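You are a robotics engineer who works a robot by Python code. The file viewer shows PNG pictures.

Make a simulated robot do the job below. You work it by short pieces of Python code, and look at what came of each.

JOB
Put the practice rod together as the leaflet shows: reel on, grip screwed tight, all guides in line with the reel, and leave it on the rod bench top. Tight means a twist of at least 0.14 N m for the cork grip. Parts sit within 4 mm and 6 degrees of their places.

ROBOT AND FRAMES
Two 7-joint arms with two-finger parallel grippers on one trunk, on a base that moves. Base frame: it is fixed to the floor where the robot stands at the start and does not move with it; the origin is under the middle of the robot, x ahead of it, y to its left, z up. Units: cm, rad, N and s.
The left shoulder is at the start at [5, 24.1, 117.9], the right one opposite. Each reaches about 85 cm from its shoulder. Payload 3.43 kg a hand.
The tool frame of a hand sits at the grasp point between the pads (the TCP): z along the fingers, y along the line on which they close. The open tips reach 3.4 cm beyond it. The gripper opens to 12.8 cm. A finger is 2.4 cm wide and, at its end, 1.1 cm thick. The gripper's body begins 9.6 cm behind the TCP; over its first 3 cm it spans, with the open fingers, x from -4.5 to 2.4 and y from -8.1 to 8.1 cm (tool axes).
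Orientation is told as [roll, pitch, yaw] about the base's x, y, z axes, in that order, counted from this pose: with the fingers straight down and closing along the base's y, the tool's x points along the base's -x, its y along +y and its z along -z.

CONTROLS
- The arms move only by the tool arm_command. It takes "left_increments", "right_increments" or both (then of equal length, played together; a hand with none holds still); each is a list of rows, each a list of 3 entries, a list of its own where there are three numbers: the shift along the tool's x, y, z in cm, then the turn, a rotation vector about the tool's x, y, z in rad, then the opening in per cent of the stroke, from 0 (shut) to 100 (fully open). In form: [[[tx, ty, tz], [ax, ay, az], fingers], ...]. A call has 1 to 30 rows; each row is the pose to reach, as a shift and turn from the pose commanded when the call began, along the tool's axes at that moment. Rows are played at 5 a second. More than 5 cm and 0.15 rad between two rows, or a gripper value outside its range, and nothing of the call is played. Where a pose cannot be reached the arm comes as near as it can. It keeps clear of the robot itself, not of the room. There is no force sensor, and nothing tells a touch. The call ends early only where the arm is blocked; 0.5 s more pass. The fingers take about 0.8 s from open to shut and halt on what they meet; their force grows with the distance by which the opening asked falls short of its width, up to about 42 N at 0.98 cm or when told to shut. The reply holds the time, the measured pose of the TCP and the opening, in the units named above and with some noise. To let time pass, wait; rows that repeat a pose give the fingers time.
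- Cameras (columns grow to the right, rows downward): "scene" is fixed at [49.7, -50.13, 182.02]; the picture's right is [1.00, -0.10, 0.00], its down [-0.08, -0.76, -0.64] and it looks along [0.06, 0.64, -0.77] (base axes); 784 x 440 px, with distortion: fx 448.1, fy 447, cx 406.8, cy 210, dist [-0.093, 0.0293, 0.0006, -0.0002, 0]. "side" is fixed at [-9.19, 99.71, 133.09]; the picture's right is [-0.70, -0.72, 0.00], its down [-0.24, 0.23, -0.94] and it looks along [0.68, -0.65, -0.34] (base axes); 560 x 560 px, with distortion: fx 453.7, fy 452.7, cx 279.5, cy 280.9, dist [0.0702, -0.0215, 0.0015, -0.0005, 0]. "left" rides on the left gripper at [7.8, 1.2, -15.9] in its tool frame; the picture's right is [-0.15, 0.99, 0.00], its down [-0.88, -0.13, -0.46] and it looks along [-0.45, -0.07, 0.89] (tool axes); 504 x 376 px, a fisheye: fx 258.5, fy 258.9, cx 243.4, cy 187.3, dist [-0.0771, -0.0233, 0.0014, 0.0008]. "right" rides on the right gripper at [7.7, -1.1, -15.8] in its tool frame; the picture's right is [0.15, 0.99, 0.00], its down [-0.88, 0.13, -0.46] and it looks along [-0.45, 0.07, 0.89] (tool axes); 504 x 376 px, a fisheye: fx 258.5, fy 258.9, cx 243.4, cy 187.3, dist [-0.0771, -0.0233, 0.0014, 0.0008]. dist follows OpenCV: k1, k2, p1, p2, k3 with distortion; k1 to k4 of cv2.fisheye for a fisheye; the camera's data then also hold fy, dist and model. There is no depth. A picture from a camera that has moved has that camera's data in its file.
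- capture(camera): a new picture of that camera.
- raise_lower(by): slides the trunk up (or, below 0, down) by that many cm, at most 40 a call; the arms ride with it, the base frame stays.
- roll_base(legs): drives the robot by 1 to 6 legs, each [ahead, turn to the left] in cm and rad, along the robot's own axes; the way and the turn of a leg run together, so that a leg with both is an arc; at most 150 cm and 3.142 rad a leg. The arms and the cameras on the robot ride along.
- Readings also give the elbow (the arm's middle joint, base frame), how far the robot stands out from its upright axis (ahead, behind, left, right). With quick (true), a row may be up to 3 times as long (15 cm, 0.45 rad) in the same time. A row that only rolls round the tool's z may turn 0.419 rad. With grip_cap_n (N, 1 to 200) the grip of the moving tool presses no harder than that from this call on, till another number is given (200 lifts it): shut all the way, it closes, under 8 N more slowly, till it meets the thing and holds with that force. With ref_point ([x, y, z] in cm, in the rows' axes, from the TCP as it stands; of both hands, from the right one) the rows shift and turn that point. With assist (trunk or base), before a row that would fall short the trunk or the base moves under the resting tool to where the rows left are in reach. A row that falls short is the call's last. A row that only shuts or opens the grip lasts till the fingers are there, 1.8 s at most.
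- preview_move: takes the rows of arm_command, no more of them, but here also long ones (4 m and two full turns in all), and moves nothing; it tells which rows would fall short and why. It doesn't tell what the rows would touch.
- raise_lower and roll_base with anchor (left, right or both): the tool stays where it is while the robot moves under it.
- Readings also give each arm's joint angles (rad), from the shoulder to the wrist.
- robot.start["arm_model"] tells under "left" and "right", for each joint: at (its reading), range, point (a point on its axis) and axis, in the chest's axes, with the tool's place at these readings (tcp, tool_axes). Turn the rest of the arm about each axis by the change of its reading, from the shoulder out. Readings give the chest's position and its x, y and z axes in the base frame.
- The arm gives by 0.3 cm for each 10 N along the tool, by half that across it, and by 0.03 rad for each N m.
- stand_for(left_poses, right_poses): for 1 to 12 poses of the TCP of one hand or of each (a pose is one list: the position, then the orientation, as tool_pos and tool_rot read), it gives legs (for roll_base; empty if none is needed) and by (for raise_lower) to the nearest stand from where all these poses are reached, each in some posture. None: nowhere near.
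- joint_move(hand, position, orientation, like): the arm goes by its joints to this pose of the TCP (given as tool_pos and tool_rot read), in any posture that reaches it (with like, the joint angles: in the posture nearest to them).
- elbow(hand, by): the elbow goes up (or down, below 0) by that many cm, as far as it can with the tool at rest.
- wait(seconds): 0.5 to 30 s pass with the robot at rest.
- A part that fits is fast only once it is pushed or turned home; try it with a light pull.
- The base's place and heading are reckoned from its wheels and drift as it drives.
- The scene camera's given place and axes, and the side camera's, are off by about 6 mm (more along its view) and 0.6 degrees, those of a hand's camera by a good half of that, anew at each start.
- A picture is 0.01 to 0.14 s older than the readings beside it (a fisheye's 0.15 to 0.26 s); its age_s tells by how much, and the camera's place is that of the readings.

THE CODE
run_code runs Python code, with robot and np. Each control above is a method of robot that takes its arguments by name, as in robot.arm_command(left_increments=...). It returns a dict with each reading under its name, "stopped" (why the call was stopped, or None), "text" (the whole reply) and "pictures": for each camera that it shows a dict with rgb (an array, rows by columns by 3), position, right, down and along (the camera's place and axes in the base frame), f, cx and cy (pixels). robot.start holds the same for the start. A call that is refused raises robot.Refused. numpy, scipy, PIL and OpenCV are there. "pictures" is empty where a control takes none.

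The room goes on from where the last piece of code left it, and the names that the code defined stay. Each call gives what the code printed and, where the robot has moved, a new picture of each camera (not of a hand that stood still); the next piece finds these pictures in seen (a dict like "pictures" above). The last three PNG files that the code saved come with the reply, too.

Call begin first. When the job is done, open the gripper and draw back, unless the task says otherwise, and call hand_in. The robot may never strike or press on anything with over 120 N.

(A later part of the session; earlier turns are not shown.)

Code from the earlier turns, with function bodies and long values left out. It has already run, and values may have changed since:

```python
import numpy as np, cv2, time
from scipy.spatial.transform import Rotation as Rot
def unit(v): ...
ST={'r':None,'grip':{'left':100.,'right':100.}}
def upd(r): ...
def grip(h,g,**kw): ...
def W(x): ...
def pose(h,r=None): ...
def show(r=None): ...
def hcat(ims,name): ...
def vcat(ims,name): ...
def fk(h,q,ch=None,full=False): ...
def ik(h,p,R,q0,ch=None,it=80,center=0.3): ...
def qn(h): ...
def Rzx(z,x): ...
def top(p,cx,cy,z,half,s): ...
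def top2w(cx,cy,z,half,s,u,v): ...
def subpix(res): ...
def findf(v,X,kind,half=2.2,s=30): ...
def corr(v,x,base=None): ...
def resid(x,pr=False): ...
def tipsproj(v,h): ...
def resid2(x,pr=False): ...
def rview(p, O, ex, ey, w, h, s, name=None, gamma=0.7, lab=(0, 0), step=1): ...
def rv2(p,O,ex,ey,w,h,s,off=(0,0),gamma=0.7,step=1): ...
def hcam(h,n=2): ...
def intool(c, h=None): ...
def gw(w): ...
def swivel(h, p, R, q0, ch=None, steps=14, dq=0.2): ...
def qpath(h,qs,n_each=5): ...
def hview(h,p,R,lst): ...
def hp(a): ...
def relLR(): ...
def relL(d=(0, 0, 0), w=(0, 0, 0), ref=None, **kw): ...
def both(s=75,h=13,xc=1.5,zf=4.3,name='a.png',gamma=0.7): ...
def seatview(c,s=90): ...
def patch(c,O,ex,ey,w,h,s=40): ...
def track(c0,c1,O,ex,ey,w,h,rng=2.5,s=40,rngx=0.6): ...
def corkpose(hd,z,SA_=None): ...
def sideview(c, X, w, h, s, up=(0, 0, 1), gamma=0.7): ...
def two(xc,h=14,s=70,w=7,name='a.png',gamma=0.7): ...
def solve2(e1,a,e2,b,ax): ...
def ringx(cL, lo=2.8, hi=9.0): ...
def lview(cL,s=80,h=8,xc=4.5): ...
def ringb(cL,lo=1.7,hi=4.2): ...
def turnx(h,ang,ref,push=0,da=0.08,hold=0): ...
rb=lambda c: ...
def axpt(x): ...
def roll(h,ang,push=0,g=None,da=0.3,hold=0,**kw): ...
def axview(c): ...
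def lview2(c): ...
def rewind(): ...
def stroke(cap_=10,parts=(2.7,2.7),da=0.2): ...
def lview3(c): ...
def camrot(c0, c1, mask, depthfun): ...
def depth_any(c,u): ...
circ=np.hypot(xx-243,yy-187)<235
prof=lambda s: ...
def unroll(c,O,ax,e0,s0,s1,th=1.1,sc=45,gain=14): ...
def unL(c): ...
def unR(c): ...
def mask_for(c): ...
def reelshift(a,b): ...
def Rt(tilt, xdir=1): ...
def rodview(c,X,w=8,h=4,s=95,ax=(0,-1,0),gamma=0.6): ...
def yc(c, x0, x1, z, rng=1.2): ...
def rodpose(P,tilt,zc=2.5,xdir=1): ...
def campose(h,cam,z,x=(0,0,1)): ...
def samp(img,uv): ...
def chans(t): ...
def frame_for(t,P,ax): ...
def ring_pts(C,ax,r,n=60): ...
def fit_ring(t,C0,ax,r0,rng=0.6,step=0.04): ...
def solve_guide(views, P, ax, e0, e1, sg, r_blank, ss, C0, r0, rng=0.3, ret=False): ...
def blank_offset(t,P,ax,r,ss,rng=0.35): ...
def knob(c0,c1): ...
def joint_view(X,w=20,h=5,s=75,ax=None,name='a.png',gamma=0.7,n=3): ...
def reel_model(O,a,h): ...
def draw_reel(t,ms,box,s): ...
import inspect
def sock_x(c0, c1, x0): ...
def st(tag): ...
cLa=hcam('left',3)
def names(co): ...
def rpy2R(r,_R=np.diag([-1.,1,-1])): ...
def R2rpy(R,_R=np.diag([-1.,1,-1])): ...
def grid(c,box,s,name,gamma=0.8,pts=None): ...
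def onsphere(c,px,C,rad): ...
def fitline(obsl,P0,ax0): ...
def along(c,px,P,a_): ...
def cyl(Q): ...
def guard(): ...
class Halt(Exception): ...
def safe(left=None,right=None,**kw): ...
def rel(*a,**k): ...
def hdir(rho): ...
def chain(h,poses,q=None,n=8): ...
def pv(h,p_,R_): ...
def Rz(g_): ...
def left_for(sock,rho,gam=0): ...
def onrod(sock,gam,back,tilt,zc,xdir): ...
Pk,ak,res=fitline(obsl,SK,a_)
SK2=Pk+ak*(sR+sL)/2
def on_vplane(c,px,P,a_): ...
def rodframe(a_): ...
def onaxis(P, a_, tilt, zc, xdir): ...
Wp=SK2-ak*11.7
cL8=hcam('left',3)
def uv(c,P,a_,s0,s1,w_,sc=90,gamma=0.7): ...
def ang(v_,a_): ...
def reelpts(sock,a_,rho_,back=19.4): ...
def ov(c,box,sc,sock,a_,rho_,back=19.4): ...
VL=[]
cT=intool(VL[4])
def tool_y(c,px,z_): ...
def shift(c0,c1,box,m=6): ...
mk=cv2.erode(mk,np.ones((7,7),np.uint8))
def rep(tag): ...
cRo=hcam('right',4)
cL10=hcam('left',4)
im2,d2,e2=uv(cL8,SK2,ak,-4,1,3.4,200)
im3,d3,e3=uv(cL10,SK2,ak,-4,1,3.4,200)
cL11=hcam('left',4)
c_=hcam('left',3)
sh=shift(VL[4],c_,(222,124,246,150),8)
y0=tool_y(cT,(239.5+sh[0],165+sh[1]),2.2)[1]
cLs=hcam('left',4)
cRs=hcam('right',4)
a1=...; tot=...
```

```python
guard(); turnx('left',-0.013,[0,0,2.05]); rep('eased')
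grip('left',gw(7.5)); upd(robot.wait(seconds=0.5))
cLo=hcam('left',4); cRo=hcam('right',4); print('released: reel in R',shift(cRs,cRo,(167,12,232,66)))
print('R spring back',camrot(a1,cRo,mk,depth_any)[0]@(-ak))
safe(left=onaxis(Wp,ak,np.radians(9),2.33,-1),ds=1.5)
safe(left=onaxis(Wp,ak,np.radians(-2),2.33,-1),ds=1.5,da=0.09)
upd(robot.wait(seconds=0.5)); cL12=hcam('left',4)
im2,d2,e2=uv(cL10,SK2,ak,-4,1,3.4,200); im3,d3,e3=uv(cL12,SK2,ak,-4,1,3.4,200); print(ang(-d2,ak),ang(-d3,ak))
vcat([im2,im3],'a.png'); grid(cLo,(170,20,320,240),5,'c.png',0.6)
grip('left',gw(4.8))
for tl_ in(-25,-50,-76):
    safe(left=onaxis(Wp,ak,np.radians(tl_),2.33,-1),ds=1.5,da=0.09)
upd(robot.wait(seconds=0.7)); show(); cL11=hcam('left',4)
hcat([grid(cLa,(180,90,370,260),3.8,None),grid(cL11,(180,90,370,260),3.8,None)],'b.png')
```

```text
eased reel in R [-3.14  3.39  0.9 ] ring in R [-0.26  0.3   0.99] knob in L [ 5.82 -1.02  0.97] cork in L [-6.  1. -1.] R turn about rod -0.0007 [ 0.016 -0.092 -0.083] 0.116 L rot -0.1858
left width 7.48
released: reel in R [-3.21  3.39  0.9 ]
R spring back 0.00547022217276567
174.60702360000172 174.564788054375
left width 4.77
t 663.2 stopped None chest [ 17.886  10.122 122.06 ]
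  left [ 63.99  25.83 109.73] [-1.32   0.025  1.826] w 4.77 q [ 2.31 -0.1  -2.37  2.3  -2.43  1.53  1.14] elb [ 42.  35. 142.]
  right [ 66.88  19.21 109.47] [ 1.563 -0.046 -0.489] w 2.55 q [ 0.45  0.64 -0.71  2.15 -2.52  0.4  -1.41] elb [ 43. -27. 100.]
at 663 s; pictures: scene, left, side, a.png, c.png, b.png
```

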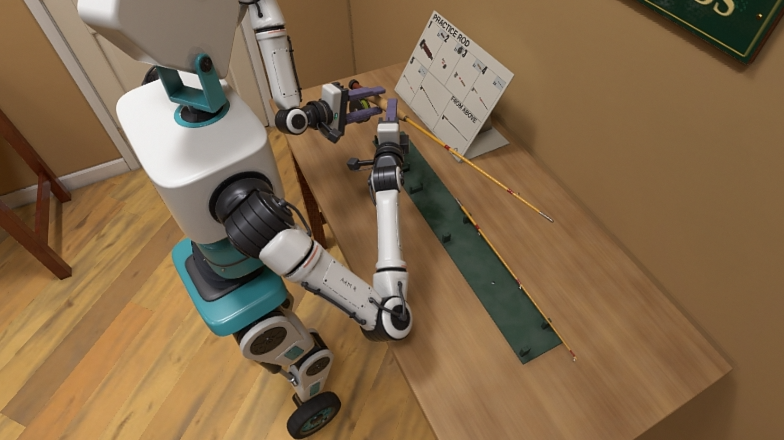

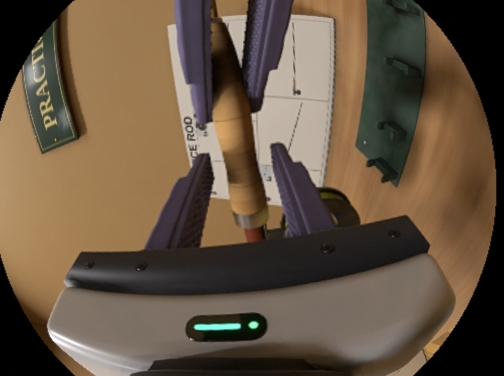

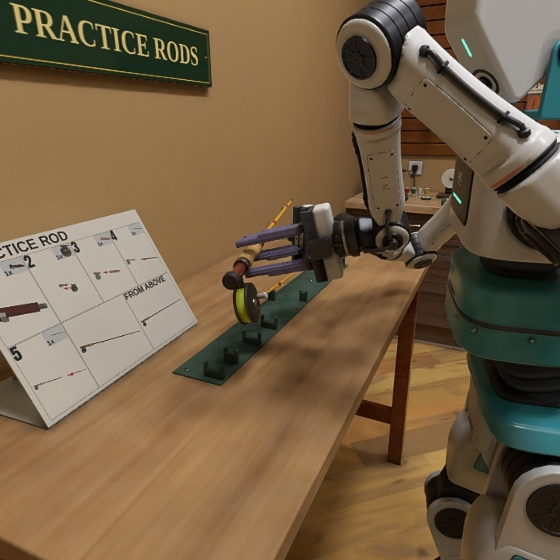

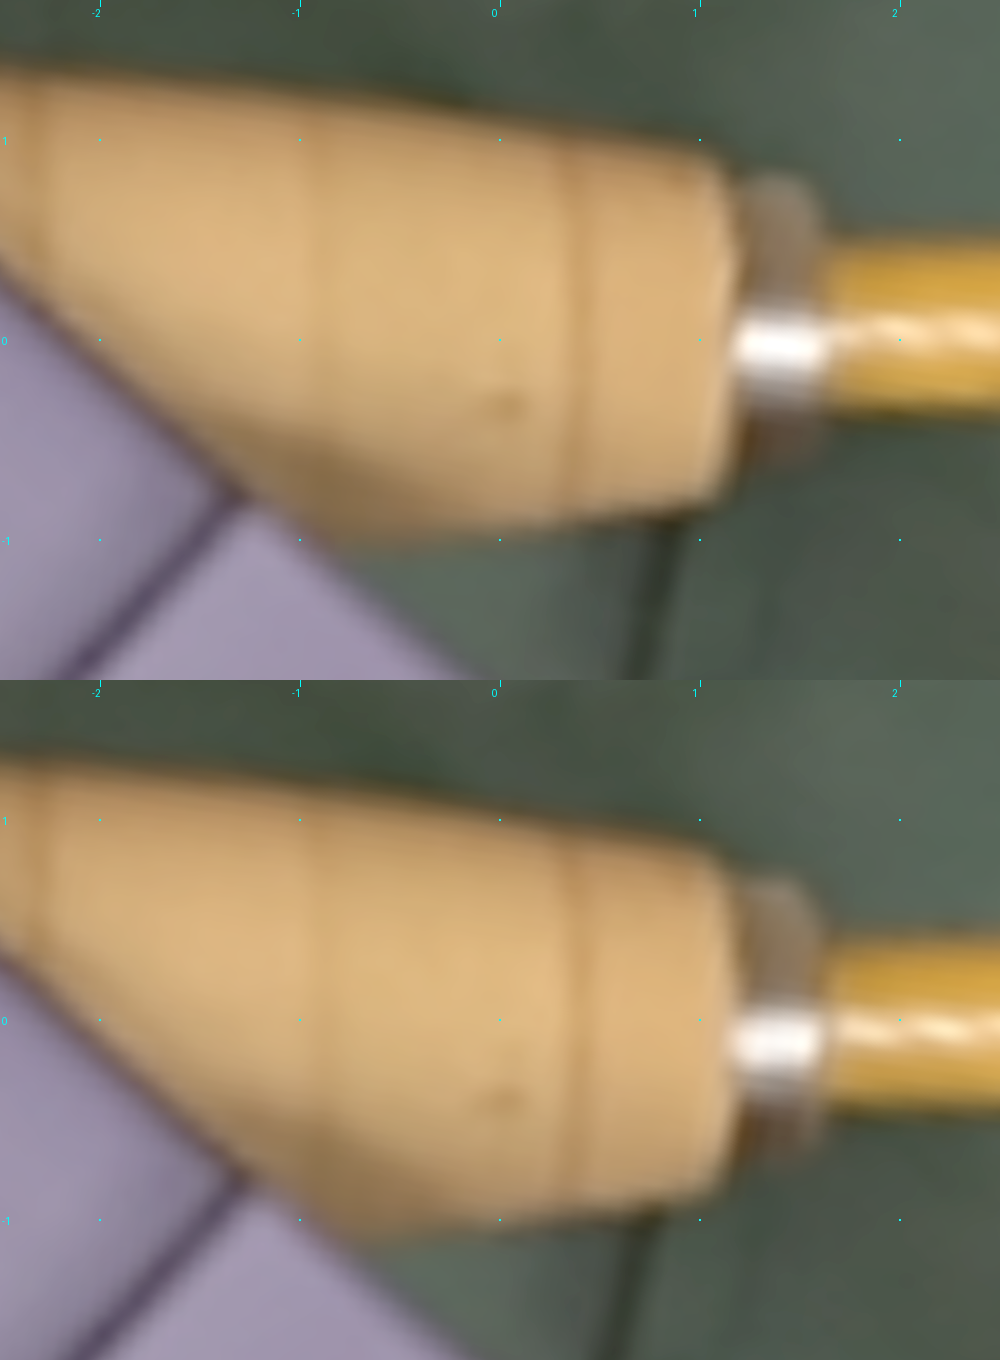

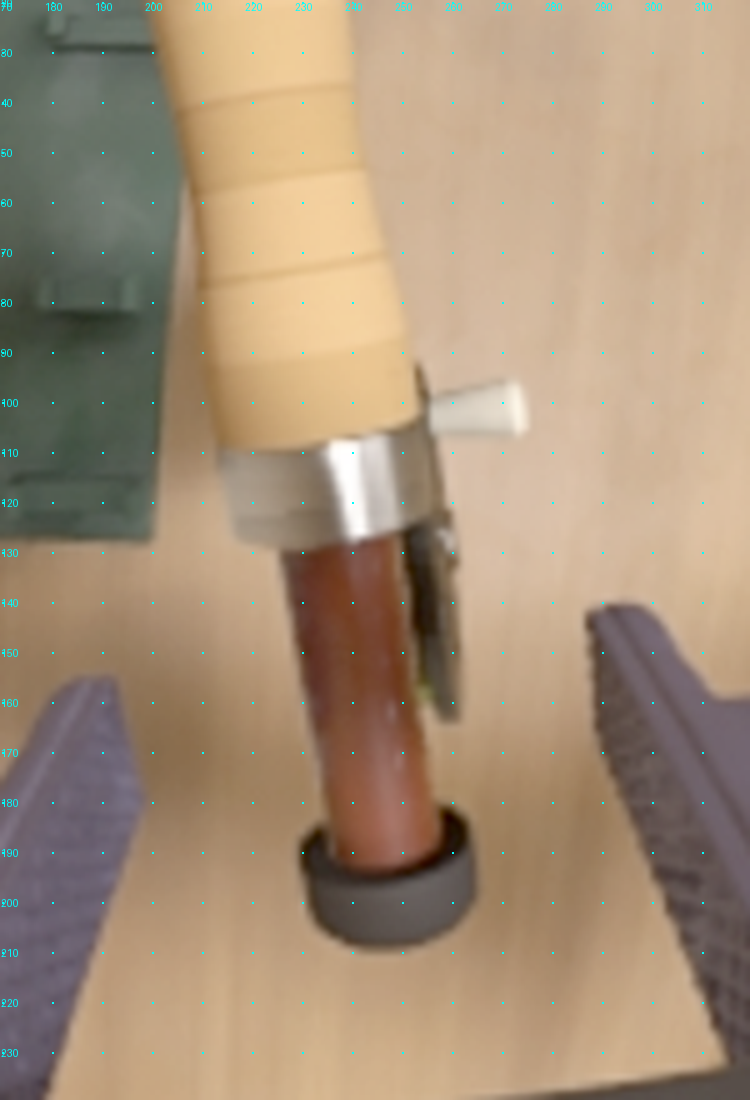

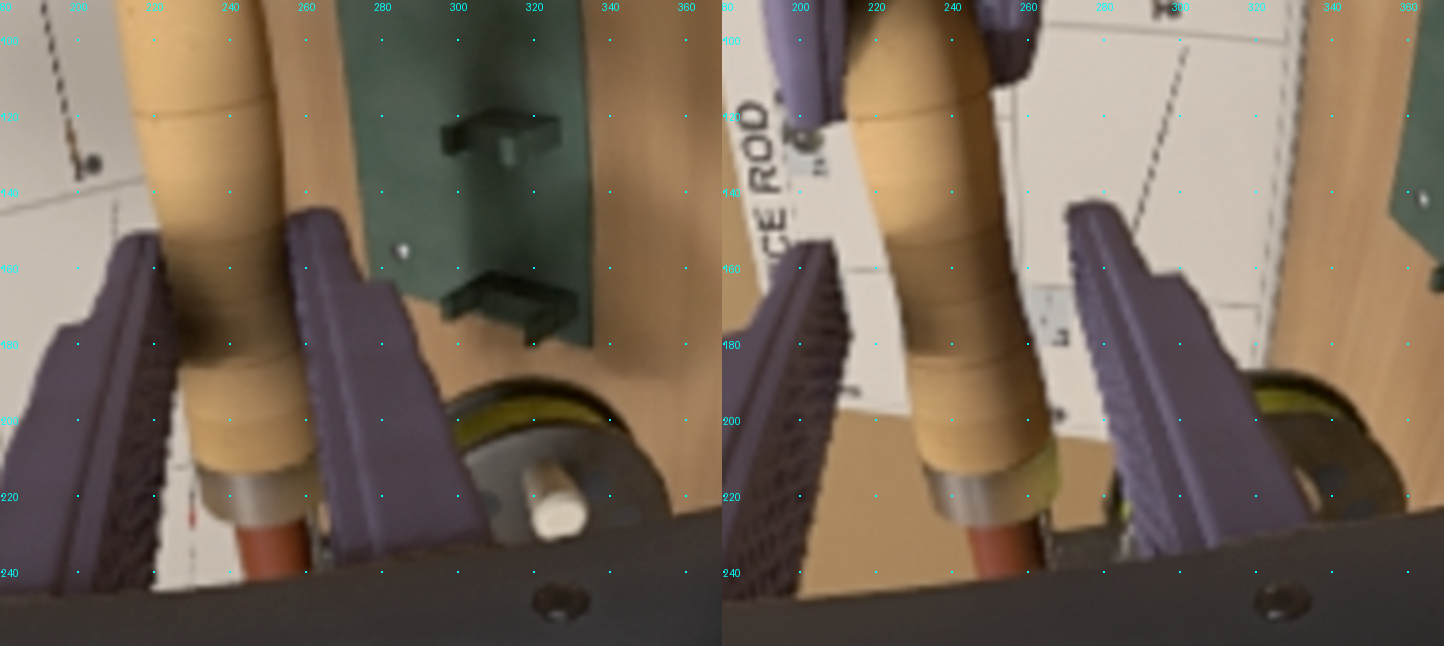

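```python
grip('left',gw(3.4)); rel('left',d=[0,0.08,0],base=False,ds=0.5)
grip('left',0,grip_cap_n=200); upd(robot.wait(seconds=0.6)); cLw=hcam('left',3)
grip('right',gw(3.4)); upd(robot.wait(seconds=0.8)); cLw2=hcam('left',3); cRw=hcam('right',4)
print('knob shift on release',shift(cLw,cLw2,(312,190,352,228)),'vs earlier',shift(cLa,cLw2,(312,185,352,228)))
show(); hcat([grid(cLa,(180,0,370,260),3.8,None),grid(cLw2,(180,0,370,260),3.8,None)],'a.png')
```

```text
left width 3.39
left width 2.57
right width 3.36
knob shift on release [-0.02  0.04  1.  ] vs earlier [ 2.28 -0.94  0.87]
t 668.5 stopped None chest [ 17.886  10.122 122.06 ]
  left [ 64.01  25.87 109.69] [-1.322  0.024  1.826] w 2.57 q [ 2.31 -0.1  -2.38  2.3  -2.43  1.53  1.14] elb [ 42.  35. 142.]
  right [ 66.83  19.21 109.63] [ 1.563 -0.034 -0.488] w 3.36 q [ 0.45  0.63 -0.7   2.15 -2.52  0.41 -1.41] elb [ 43. -27. 100.]
at 669 s; pictures: scene, right, left, side, a.png
```

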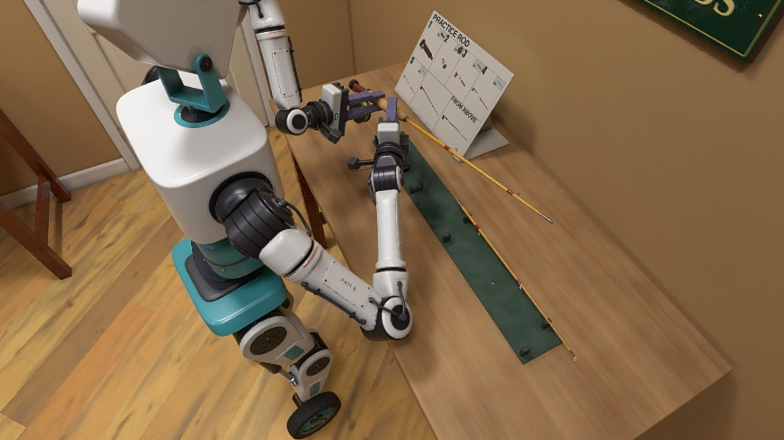

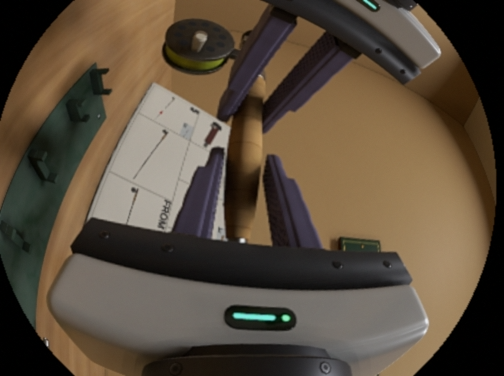

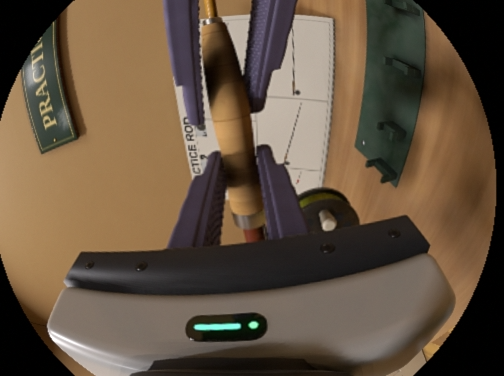

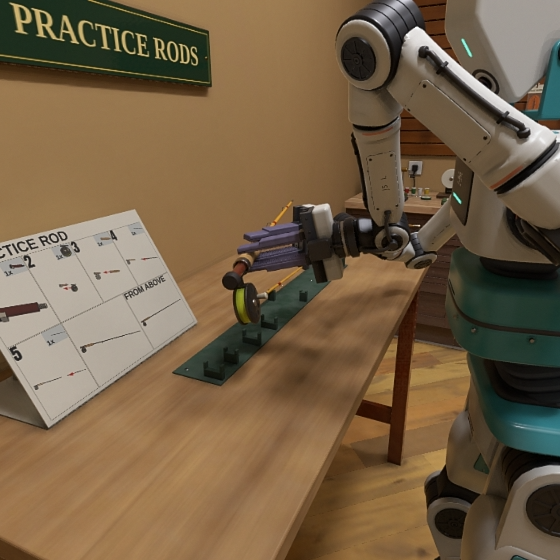

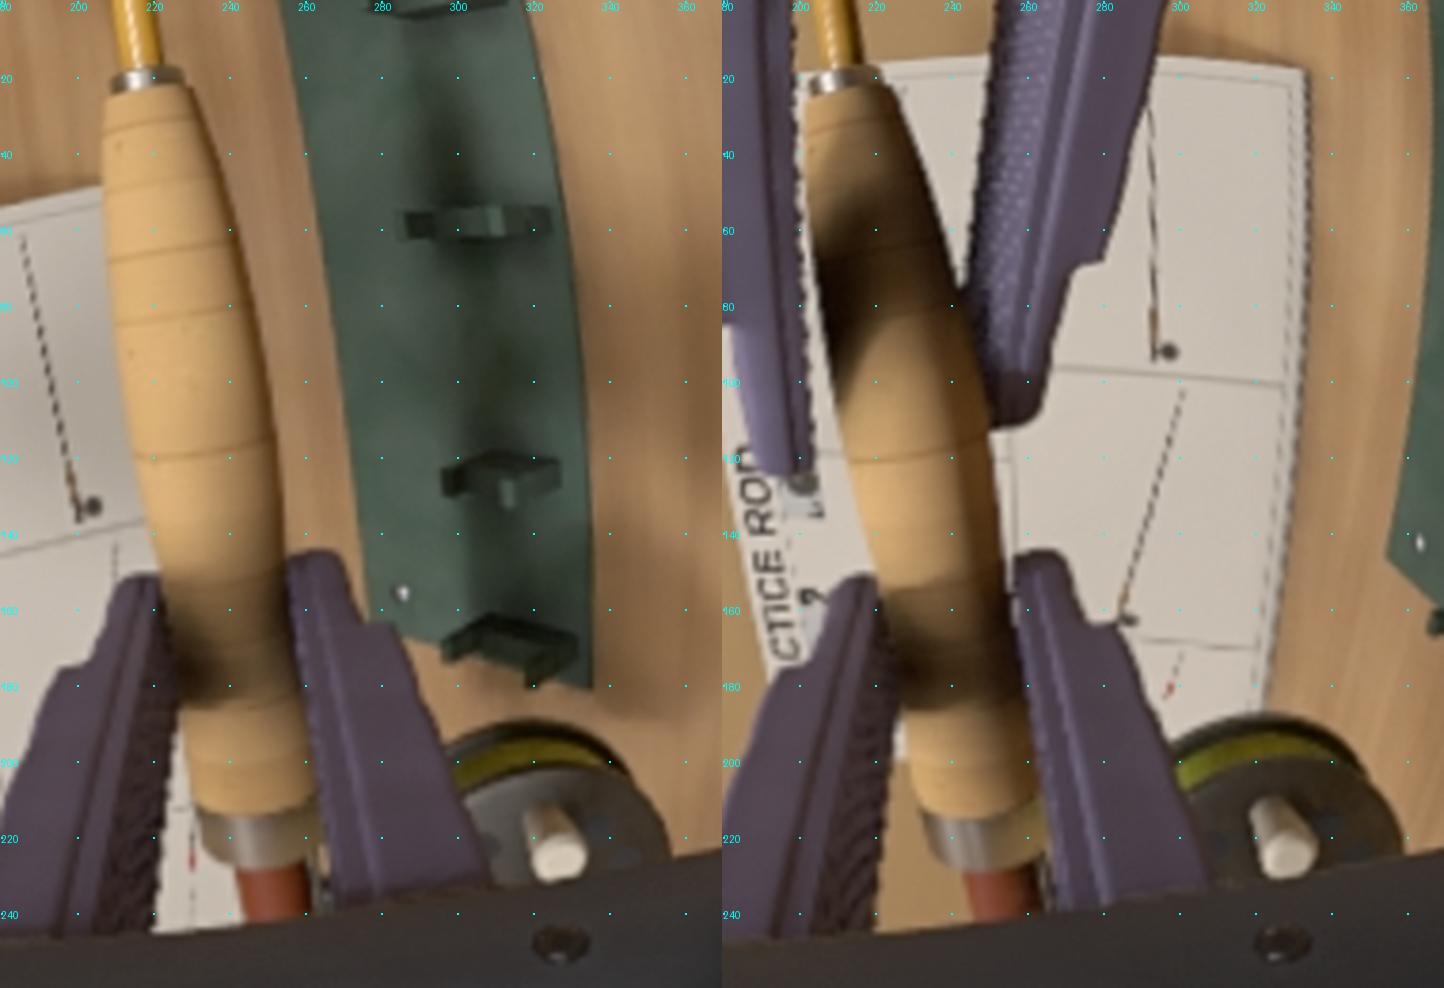

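```python
grip('right',gw(5.5))
pR,RR=pose('right'); safe(right=(pR-RR[:,2]*9,RR),ds=1.2)
upd(robot.wait(seconds=0.5)); cRv=hcam('right',4); cLv=hcam('left',4)
pR,RR=pose('right'); p1=np.array([60,2,119.])
Rm=Rzx([0.55,0.6,-0.58],[-0.74,0.67,0])
chain('right',[(p1,RR),(np.array([62,0,118.]),Rm),(np.array([62,-2,115.]),Rt(-0.5,1))])
pv('right',p1,RR); show()
grid(cRv,(150,0,330,240),4.5,'a.png',0.6)
```

```text
right width 5.47
   right [-1.15  1.42  1.15  2.51 -2.86 -0.08 -0.39] err 0.16 elbow [ 31. -43. 120.] wrist [ 49. -19. 121.]
   right [-1.15  0.64  2.03  2.51 -2.86 -0.73  0.46] err 1.55 elbow [ 10. -36. 113.] wrist [ 32. -32. 133.]
   right [-1.15  2.23  1.66  2.29 -1.6   1.72 -0.02] err 0.00 elbow [ 50. -32. 131.] wrist [ 51.  -2. 136.]
   preview every row is in reach
t 672.3 stopped None chest [ 17.89   10.131 122.06 ]
  left [ 64.01  25.87 109.68] [-1.322  0.024  1.826] w 2.56 q [ 2.31 -0.1  -2.38  2.3  -2.43  1.53  1.14] elb [ 42.  35. 142.]
  right [ 62.6   11.38 109.73] [ 1.563 -0.034 -0.488] w 5.47 q [ 0.2   0.96 -0.54  2.36 -2.45  0.25 -1.36] elb [ 38. -36. 104.]
at 672 s; pictures: scene, right, side, a.png
```

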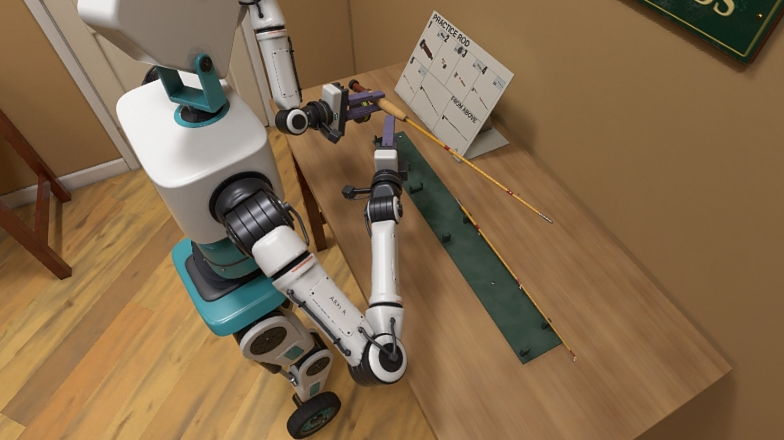

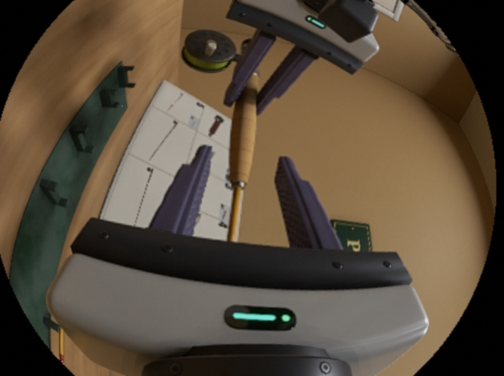

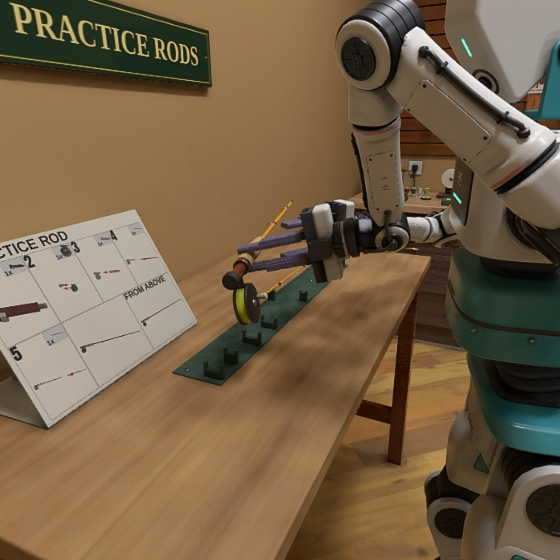

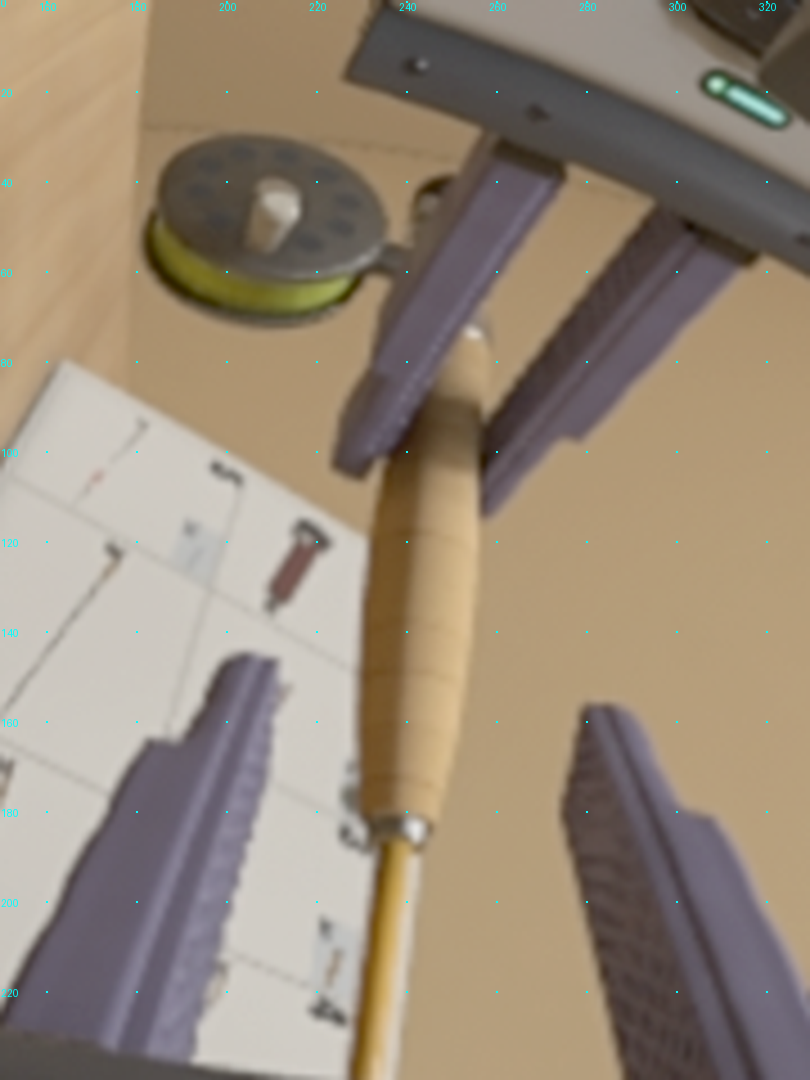

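```python
HP=np.array([[x_,y_,z_] for x_ in(-1.2,1.2) for y_ in(-4,4) for z_ in(3.4,-3,-9)]+[[x_,y_,z_] for x_ in(-2.4,2.4) for y_ in(-8.1,0,8.1) for z_ in(-9.6,-15)]+[[-4.5,0,-11],[10,0,-15],[10,0,-19]])
def rodline():
    pL_,RL_=pose('left'); s0=pL_+RL_@SOL; return s0,RL_@AXL
SOL=np.array([11.7,-0.29,2.3]); AXL=unit(np.array([11.7,-0.29,0.]))
def clear_q(h,qa,qb,n=12):
    s0,a_=rodline(); pL_,RL_=pose('left'); LP=pL_+HP@RL_.T
    for k in range(n+1):
        q_=qa+(qb-qa)*k/n; p_,R_,J=fk(h,q_,full=True)[:3]; P_=p_+HP@R_.T; t_=np.clip((P_-s0)@a_,-24,45); dr=np.linalg.norm(P_-s0-t_[:,None]*a_,axis=1).min()
        print(k,p_.round(0),R_[:,2].round(2),'rod %.1f'%dr,'left %.1f'%np.linalg.norm(P_[:,None]-LP[None],axis=2).min(),'minz %.0f'%P_[:,2].min(),'elb',J[3].round(0),'wr',J[5].round(0))
qb,e_=ik('right',np.array([62,-4,117.]),Rt(-0.35,1),np.array([1.7,0.8,-1.9,1.9,-1.5,1.5,-0.2]),center=0.0); print(qb,e_)
clear_q('right',qn('right'),qb)
```

```text
[ 2.17   0.953 -1.619  2.151 -1.384  1.687 -0.184] 5.964975035672179e-06
0 [ 63.  11. 110.] [ 0.47  0.88 -0.01] rod 5.8 left 8.2 minz 101 elb [ 38. -36. 104.] wr [ 51. -10. 110.]
1 [ 63.  13. 110.] [ 0.44  0.89 -0.09] rod 4.5 left 8.1 minz 102 elb [ 41. -35. 105.] wr [ 53.  -8. 112.]
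2 [ 64.  14. 109.] [ 0.41  0.89 -0.19] rod 3.4 left 6.9 minz 103 elb [ 43. -34. 106.] wr [ 54.  -7. 114.]
3 [ 64.  14. 109.] [ 0.38  0.88 -0.29] rod 2.4 left 6.2 minz 104 elb [ 45. -34. 108.] wr [ 55.  -6. 116.]
4 [ 64.  14. 109.] [ 0.35  0.84 -0.4 ] rod 1.5 left 6.3 minz 104 elb [ 47. -33. 110.] wr [ 55.  -6. 119.]
5 [ 64.  14. 109.] [ 0.34  0.79 -0.51] rod 0.7 left 7.2 minz 104 elb [ 49. -33. 113.] wr [ 56.  -5. 121.]
6 [ 64.  13. 109.] [ 0.33  0.72 -0.61] rod 0.7 left 8.6 minz 104 elb [ 50. -33. 116.] wr [ 56.  -4. 123.]
7 [ 64.  11. 109.] [ 0.32  0.63 -0.71] rod 1.1 left 8.9 minz 104 elb [ 51. -32. 119.] wr [ 56.  -4. 126.]
8 [ 64.   9. 110.] [ 0.33  0.52 -0.79] rod 1.5 left 9.4 minz 105 elb [ 52. -32. 122.] wr [ 56.  -3. 129.]
9 [ 64.   6. 111.] [ 0.34  0.4  -0.85] rod 2.2 left 10.3 minz 106 elb [ 51. -32. 125.] wr [ 56.  -3. 131.]
10 [ 64.   3. 113.] [ 0.35  0.27 -0.9 ] rod 3.5 left 12.0 minz 108 elb [ 51. -32. 128.] wr [ 55.  -3. 134.]
11 [ 63.  -0. 115.] [ 0.35  0.13 -0.93] rod 5.6 left 13.8 minz 110 elb [ 50. -33. 130.] wr [ 55.  -4. 137.]
12 [ 62.  -4. 117.] [ 0.34 -0.   -0.94] rod 8.3 left 16.0 minz 112 elb [ 48. -33. 133.] wr [ 54.  -4. 139.]
at 672 s; pictures: none, as the robot has not moved
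```

```python
def left_at(sock,tilt,a_=np.array([0,-1.,0])):
    # left pose that puts the rod's axis along a_ with the socket at sock
    R1=onaxis([0,0,0],a_,tilt,0,-1)[1]; cr=np.cross(AXL,[1,0,0]); R_=R1@Rot.from_rotvec(unit(cr)*np.arcsin(np.linalg.norm(cr))).as_matrix()
    return np.array(sock,float)-R_@SOL,R_
pL,RL=pose('left'); safe(left=(pL+np.array([6,2,-2.]),RL),ds=1.0)
p_,R_=left_at([76,19,105],np.radians(-60)); print(R_@AXL); chain('left',[(p_,R_)])
safe(left=(p_,R_),ds=1.0,da=0.04); upd(robot.wait(seconds=0.5)); show()
clear_q('right',qn('right'),qb)
```

```text
off left [-0.078 -0.207  0.21 ] 0.004
[ 0. -1.  0.]
   left [ 2.26  0.24 -2.57  2.01 -2.71  0.78  0.72] err 0.00 elbow [ 41.  46. 140.] wrist [ 54.  31. 118.]
t 677.2 stopped None chest [ 17.919  10.151 122.22 ]
  left [ 73.9   30.87 106.09] [-1.054 -0.018  1.564] w 2.56 q [ 2.19  0.34 -2.47  2.02 -2.69  0.85  0.59] elb [ 41.  49. 138.]
  right [ 62.6   11.39 109.73] [ 1.563 -0.034 -0.488] w 5.47 q [ 0.2   0.96 -0.54  2.36 -2.45  0.24 -1.36] elb [ 37. -35. 104.]
0 [ 63.  11. 110.] [ 0.47  0.88 -0.01] rod 10.7 left 6.3 minz 102 elb [ 38. -36. 104.] wr [ 51. -10. 110.]
1 [ 63.  13. 110.] [ 0.44  0.89 -0.09] rod 10.6 left 5.4 minz 102 elb [ 41. -35. 105.] wr [ 53.  -8. 112.]
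2 [ 64.  14. 110.] [ 0.41  0.89 -0.19] rod 10.9 left 5.1 minz 103 elb [ 43. -34. 107.] wr [ 54.  -7. 114.]
3 [ 64.  14. 109.] [ 0.38  0.88 -0.29] rod 10.9 left 5.2 minz 104 elb [ 45. -34. 108.] wr [ 55.  -6. 116.]
4 [ 64.  14. 109.] [ 0.35  0.85 -0.4 ] rod 10.1 left 5.7 minz 104 elb [ 47. -33. 111.] wr [ 55.  -5. 119.]
5 [ 64.  14. 109.] [ 0.34  0.79 -0.51] rod 9.4 left 6.4 minz 104 elb [ 49. -33. 113.] wr [ 56.  -5. 121.]
6 [ 64.  13. 109.] [ 0.33  0.72 -0.61] rod 8.8 left 7.5 minz 104 elb [ 50. -33. 116.] wr [ 56.  -4. 124.]
7 [ 64.  11. 110.] [ 0.32  0.63 -0.71] rod 8.4 left 9.0 minz 104 elb [ 51. -32. 119.] wr [ 56.  -4. 126.]
8 [ 64.   9. 110.] [ 0.33  0.52 -0.79] rod 8.3 left 11.0 minz 105 elb [ 52. -32. 122.] wr [ 56.  -3. 129.]
9 [ 64.   6. 111.] [ 0.34  0.4  -0.85] rod 8.6 left 13.5 minz 106 elb [ 51. -32. 125.] wr [ 56.  -3. 131.]
10 [ 64.   3. 113.] [ 0.35  0.27 -0.9 ] rod 9.5 left 16.7 minz 108 elb [ 51. -32. 128.] wr [ 56.  -3. 134.]
11 [ 63.  -0. 115.] [ 0.35  0.13 -0.93] rod 11.2 left 19.6 minz 110 elb [ 50. -33. 131.] wr [ 55.  -4. 137.]
12 [ 62.  -4. 117.] [ 0.34 -0.   -0.94] rod 13.7 left 21.8 minz 113 elb [ 48. -33. 133.] wr [ 54.  -4. 139.]
at 677 s; pictures: scene, left, side
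```

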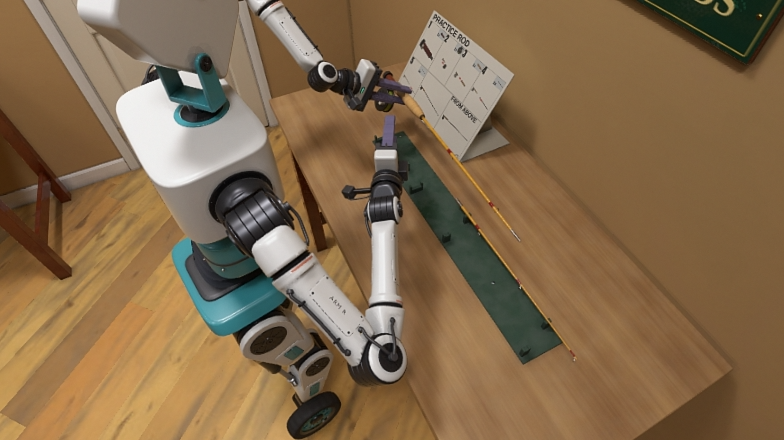

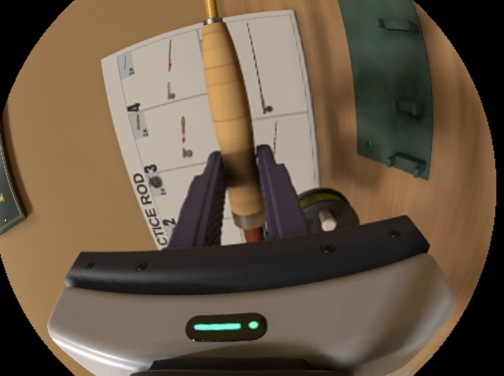

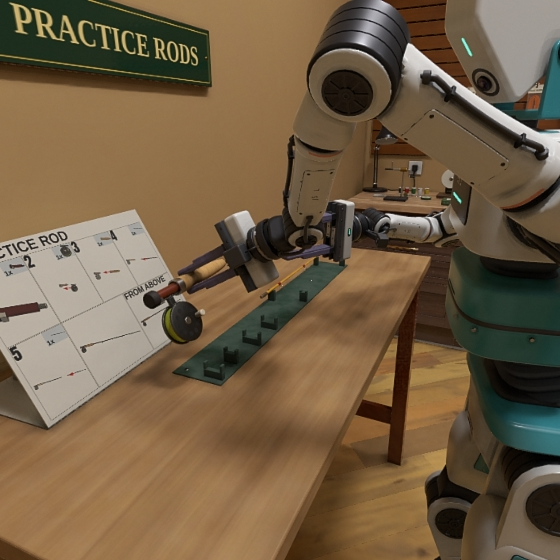

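```python
qa=qn('right')
for k,off in((3,[2,-4,0]),(6,[2,-4,0]),(9,[1,-2,1]),(12,[0,0,0])):
    p_,R_=fk('right',qa+(qb-qa)*k/12)[:2]
    safe(right=(p_+np.array(off),R_),ds=1.5,da=0.08); print(k,np.round(qn('right'),2),W(ST['r']['right_elbow']).round(0))
upd(robot.wait(seconds=0.5)); show()
```

```text
3 [ 0.64  1.08 -0.73  2.25 -1.89  0.51 -1.33] [ 43. -37. 110.]
6 [ 0.92  0.99 -0.75  2.21 -1.81  1.06 -1.  ] [ 48. -34. 112.]
off right [-0.285 -0.004 -0.161] 0.006
9 [ 1.25  0.88 -0.82  2.18 -1.74  1.62 -0.59] [ 52. -31. 117.]
off right [0.405 0.205 0.298] 0.001
12 [ 1.79  0.91 -1.18  2.14 -1.5   1.92 -0.16] [ 52. -31. 128.]
t 684.9 stopped None chest [ 17.971  10.228 122.31 ]
  left [ 73.9   30.87 106.09] [-1.054 -0.018  1.564] w 2.56 q [ 2.18  0.35 -2.45  2.02 -2.69  0.86  0.57] elb [ 41.  49. 138.]
  right [ 62.48  -3.79 117.55] [ 0.351 -0.001 -1.571] w 5.47 q [ 1.79  0.91 -1.18  2.14 -1.5   1.92 -0.16] elb [ 52. -31. 128.]
at 685 s; pictures: scene, right, side
```

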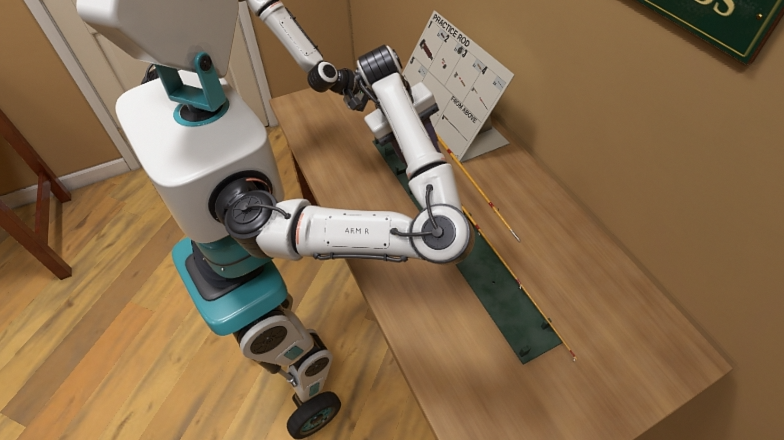

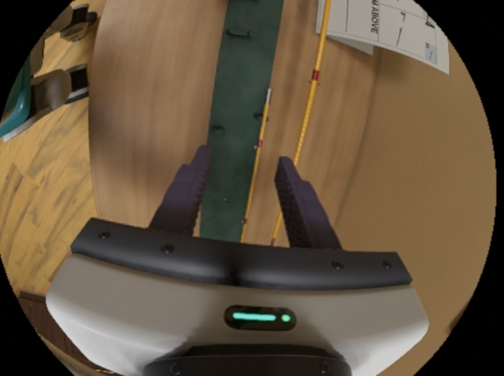

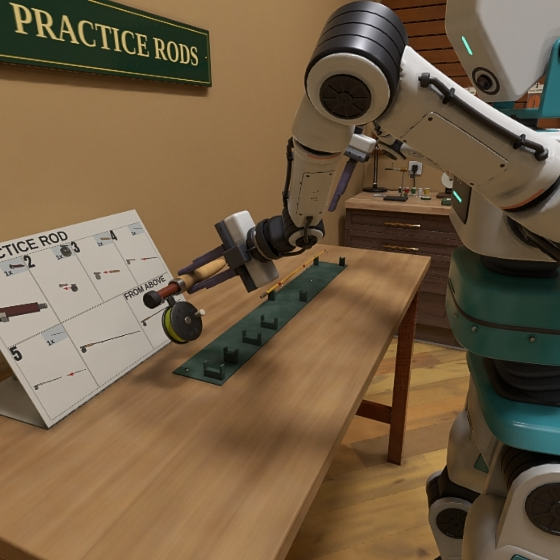

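```python
p_,R_=left_at([67,17,104],np.radians(-60)); safe(left=(p_,R_),ds=1.0,da=0.04); upd(robot.wait(seconds=0.5))
s0,a0_=rodline(); print(s0,a0_); Pg=s0+a0_*18.5
grip('right',gw(7))
V=[]
for tl_,zc_ in((0.25,7),(-0.5,7)):
    safe(right=onaxis(Pg,a0_,tl_,zc_,1),ds=1.5,da=0.08); upd(robot.wait(seconds=0.5)); V.append(hcam('right',4))
show(); cLx=hcam('left',3)
ims=[]
for v in V:
    im,d_,e_=uv(v,s0,a0_,4,22,5,80); ims.append(im); print('view',(ang(d_,a0_)+180)%360-180,e_)
vcat(ims,'a.png')
```

```text
[ 66.996  17.057 103.909] [-0.004 -1.    -0.001]
right width 6.98
t 695.3 stopped None chest [ 17.836  10.077 122.05 ]
  left [ 65.02  28.83 105.05] [-1.045 -0.022  1.554] w 2.56 q [ 2.02  0.52 -2.24  2.33 -2.72  1.21  0.44] elb [ 40.  54. 133.]
  right [ 63.46  -1.46 110.06] [ 0.498  0.003 -1.576] w 6.98 q [ 2.    0.91 -1.69  2.31 -1.73  1.57  0.02] elb [ 51. -32. 130.]
view 10.881278278658357 [ 0.982 -0.004 -0.189]
view -31.977932508683523 [ 0.848 -0.004  0.53 ]
at 695 s; pictures: scene, right, left, side, a.png
```

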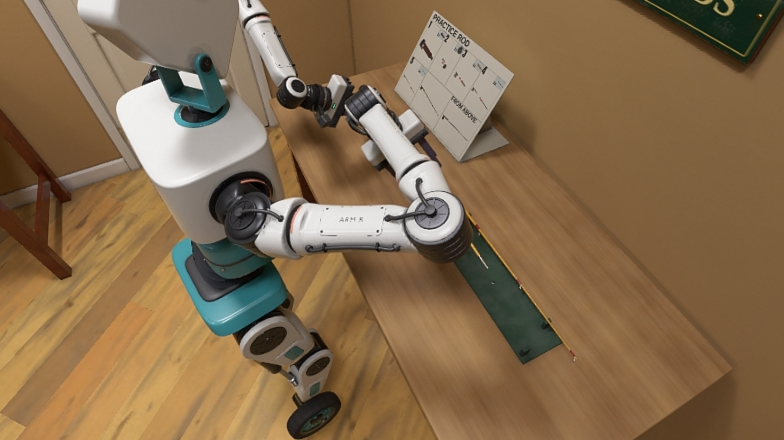

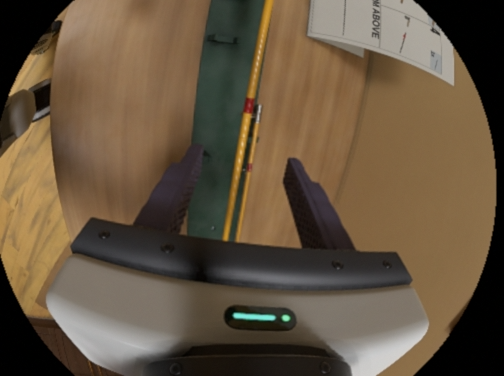

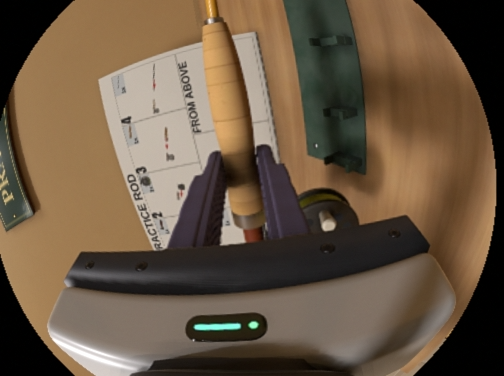

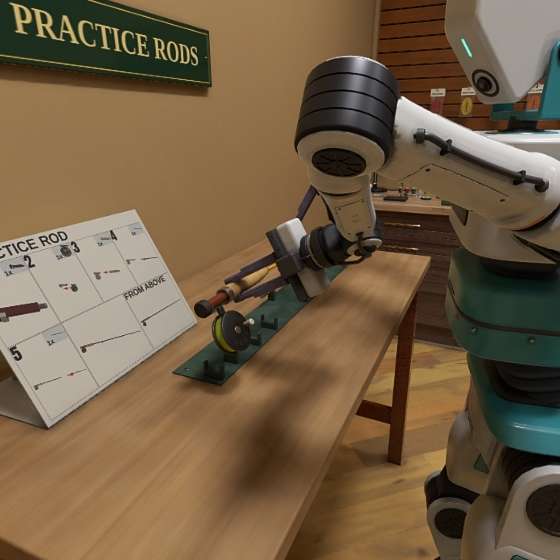

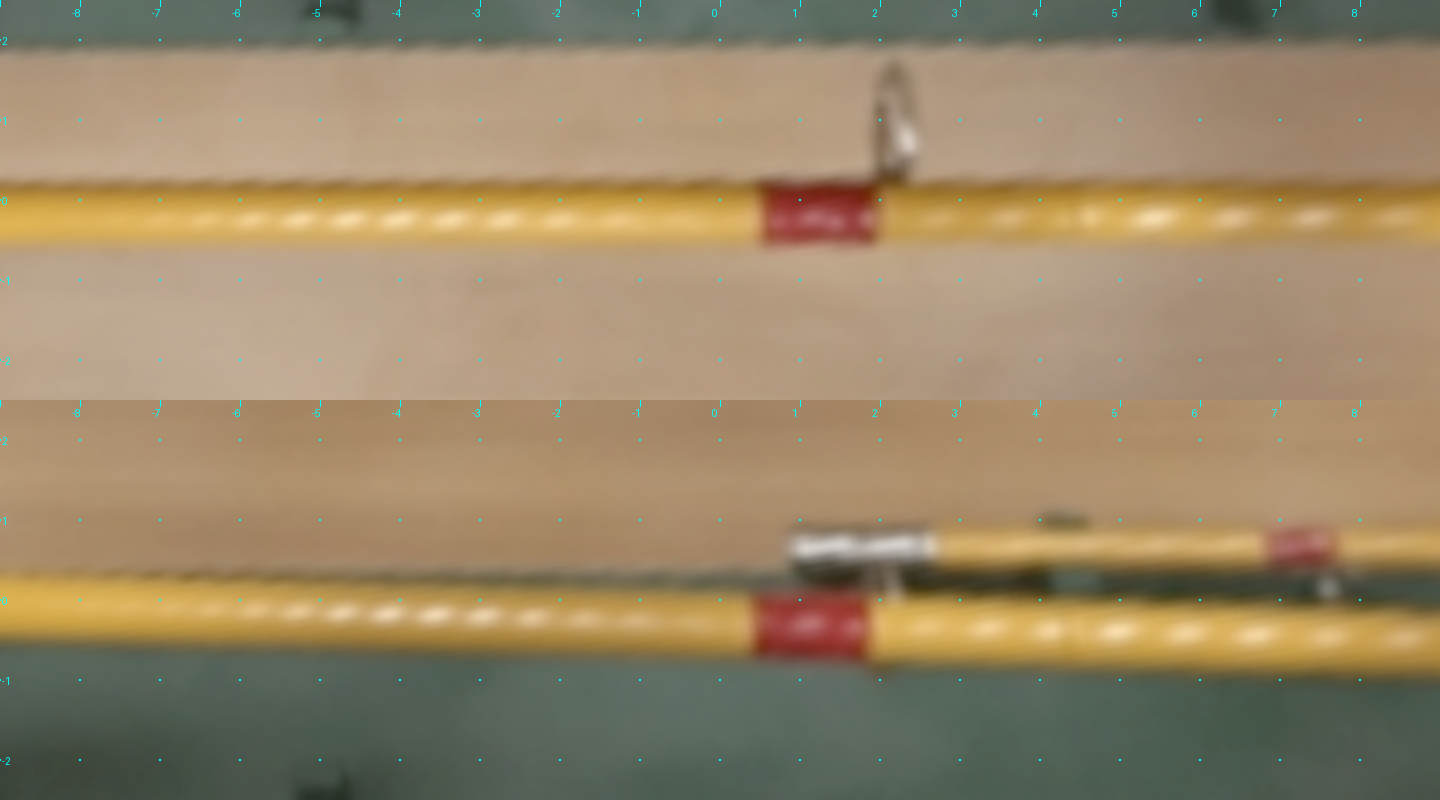

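```python
safe(right=onaxis(Pg,a0_,0.35,7,1),ds=1.5,da=0.09)
safe(right=onaxis(s0+a0_*4,a0_,0.35,7,1),ds=1.5,da=0.09); upd(robot.wait(seconds=0.5)); vC=hcam('right',4); cLx=hcam('left',4)
im1,d1,e1=uv(vC,s0,a0_,-12,8,4,75); im2,d2,e2=uv(cLx,s0,a0_,-18,2,4,75); print(e1,e2)
vcat([im1,im2],'a.png'); show()
```

```text
off right [-0.242 -0.162  0.086] 0.006
off right [-0.018 -0.079 -0.363] 0.008
[ 0.958 -0.004 -0.287] [ 0.433 -0.002  0.901]
t 700.8 stopped None chest [ 17.798  10.199 122.19 ]
  left [ 65.02  28.83 105.05] [-1.045 -0.022  1.554] w 2.56 q [ 2.02  0.52 -2.24  2.33 -2.73  1.21  0.44] elb [ 40.  54. 133.]
  right [ 69.37  12.95 110.14] [-0.347 -0.003 -1.568] w 6.98 q [ 1.8   0.16 -1.67  0.88 -1.08  1.88 -0.6 ] elb [ 58.  -9. 129.]
at 701 s; pictures: scene, right, side, a.png
```

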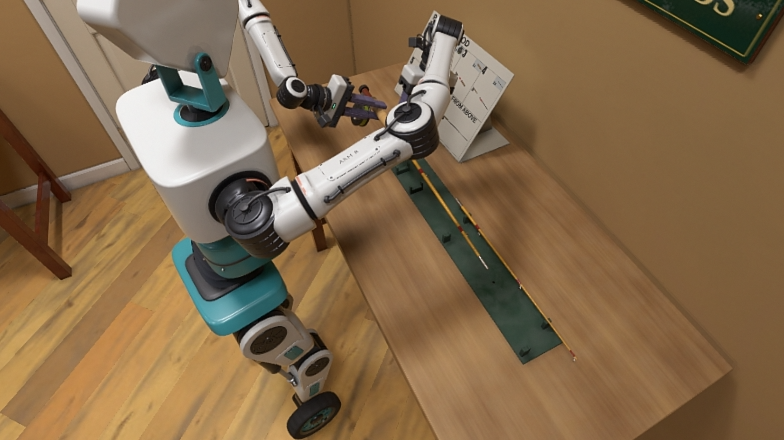

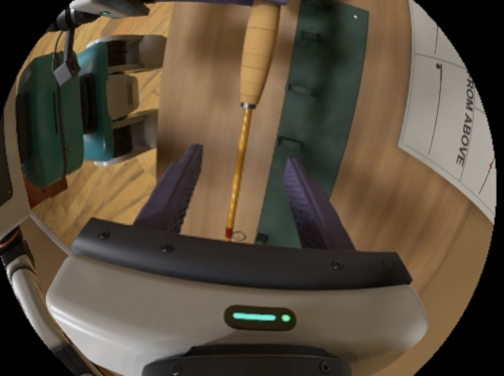

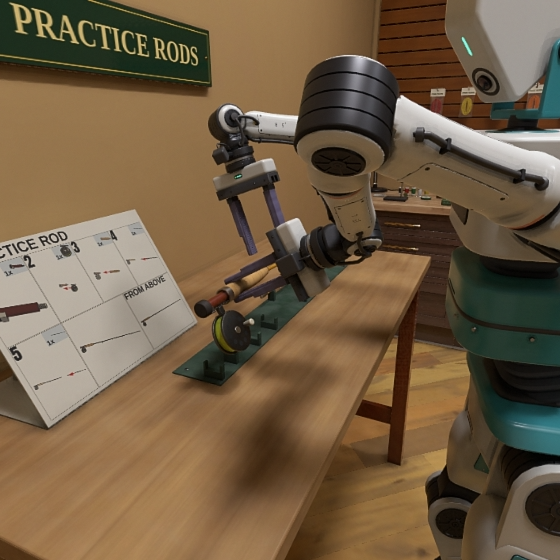

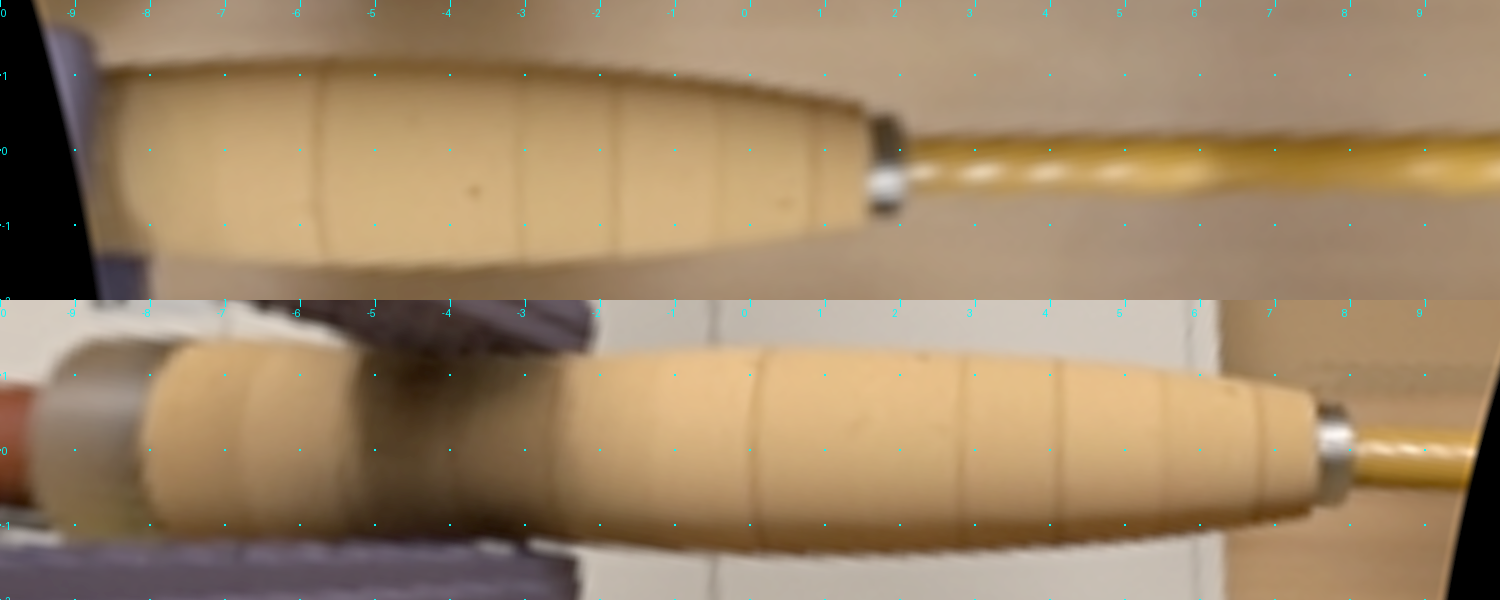

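```python
aC=unit(a0_+np.array([-0.007,0,-0.0055])); sC=s0+np.array([-0.19,0,0.03])
aB=unit(a0_+np.array([-0.0075,0,-0.034])); Pb=s0+a0_*19+np.array([-0.26,0,-0.44])
safe(right=onaxis(Pb,aB,0.35,7,1),ds=1.5,da=0.09)
safe(right=onaxis(Pb,aB,-0.1,7,1),ds=1.5,da=0.09)
safe(right=onaxis(Pb,aB,-0.58,7,1),ds=1.5,da=0.09)
grip('right',gw(3.0))
safe(right=onaxis(Pb,aB,-0.58,2.4,1),ds=1.0); upd(robot.wait(seconds=0.5)); show()
v=hcam('right',4); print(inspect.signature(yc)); 
rview(intool(v),[5,0,2.4],[1,0,0],[0,1,0],16,5,90,'a.png')
try: print(yc(v,6,8,2.4),yc(v,9,11,2.4))
except Exception as e_: print(e_)
```

```text
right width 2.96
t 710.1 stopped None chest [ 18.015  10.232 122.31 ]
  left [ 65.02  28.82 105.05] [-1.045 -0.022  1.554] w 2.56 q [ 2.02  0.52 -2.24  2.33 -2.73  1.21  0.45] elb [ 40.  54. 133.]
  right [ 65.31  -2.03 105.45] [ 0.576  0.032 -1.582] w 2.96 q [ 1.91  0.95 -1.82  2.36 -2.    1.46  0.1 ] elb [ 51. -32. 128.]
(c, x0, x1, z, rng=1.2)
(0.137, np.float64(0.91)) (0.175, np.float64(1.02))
at 710 s; pictures: scene, right, side, a.png
```

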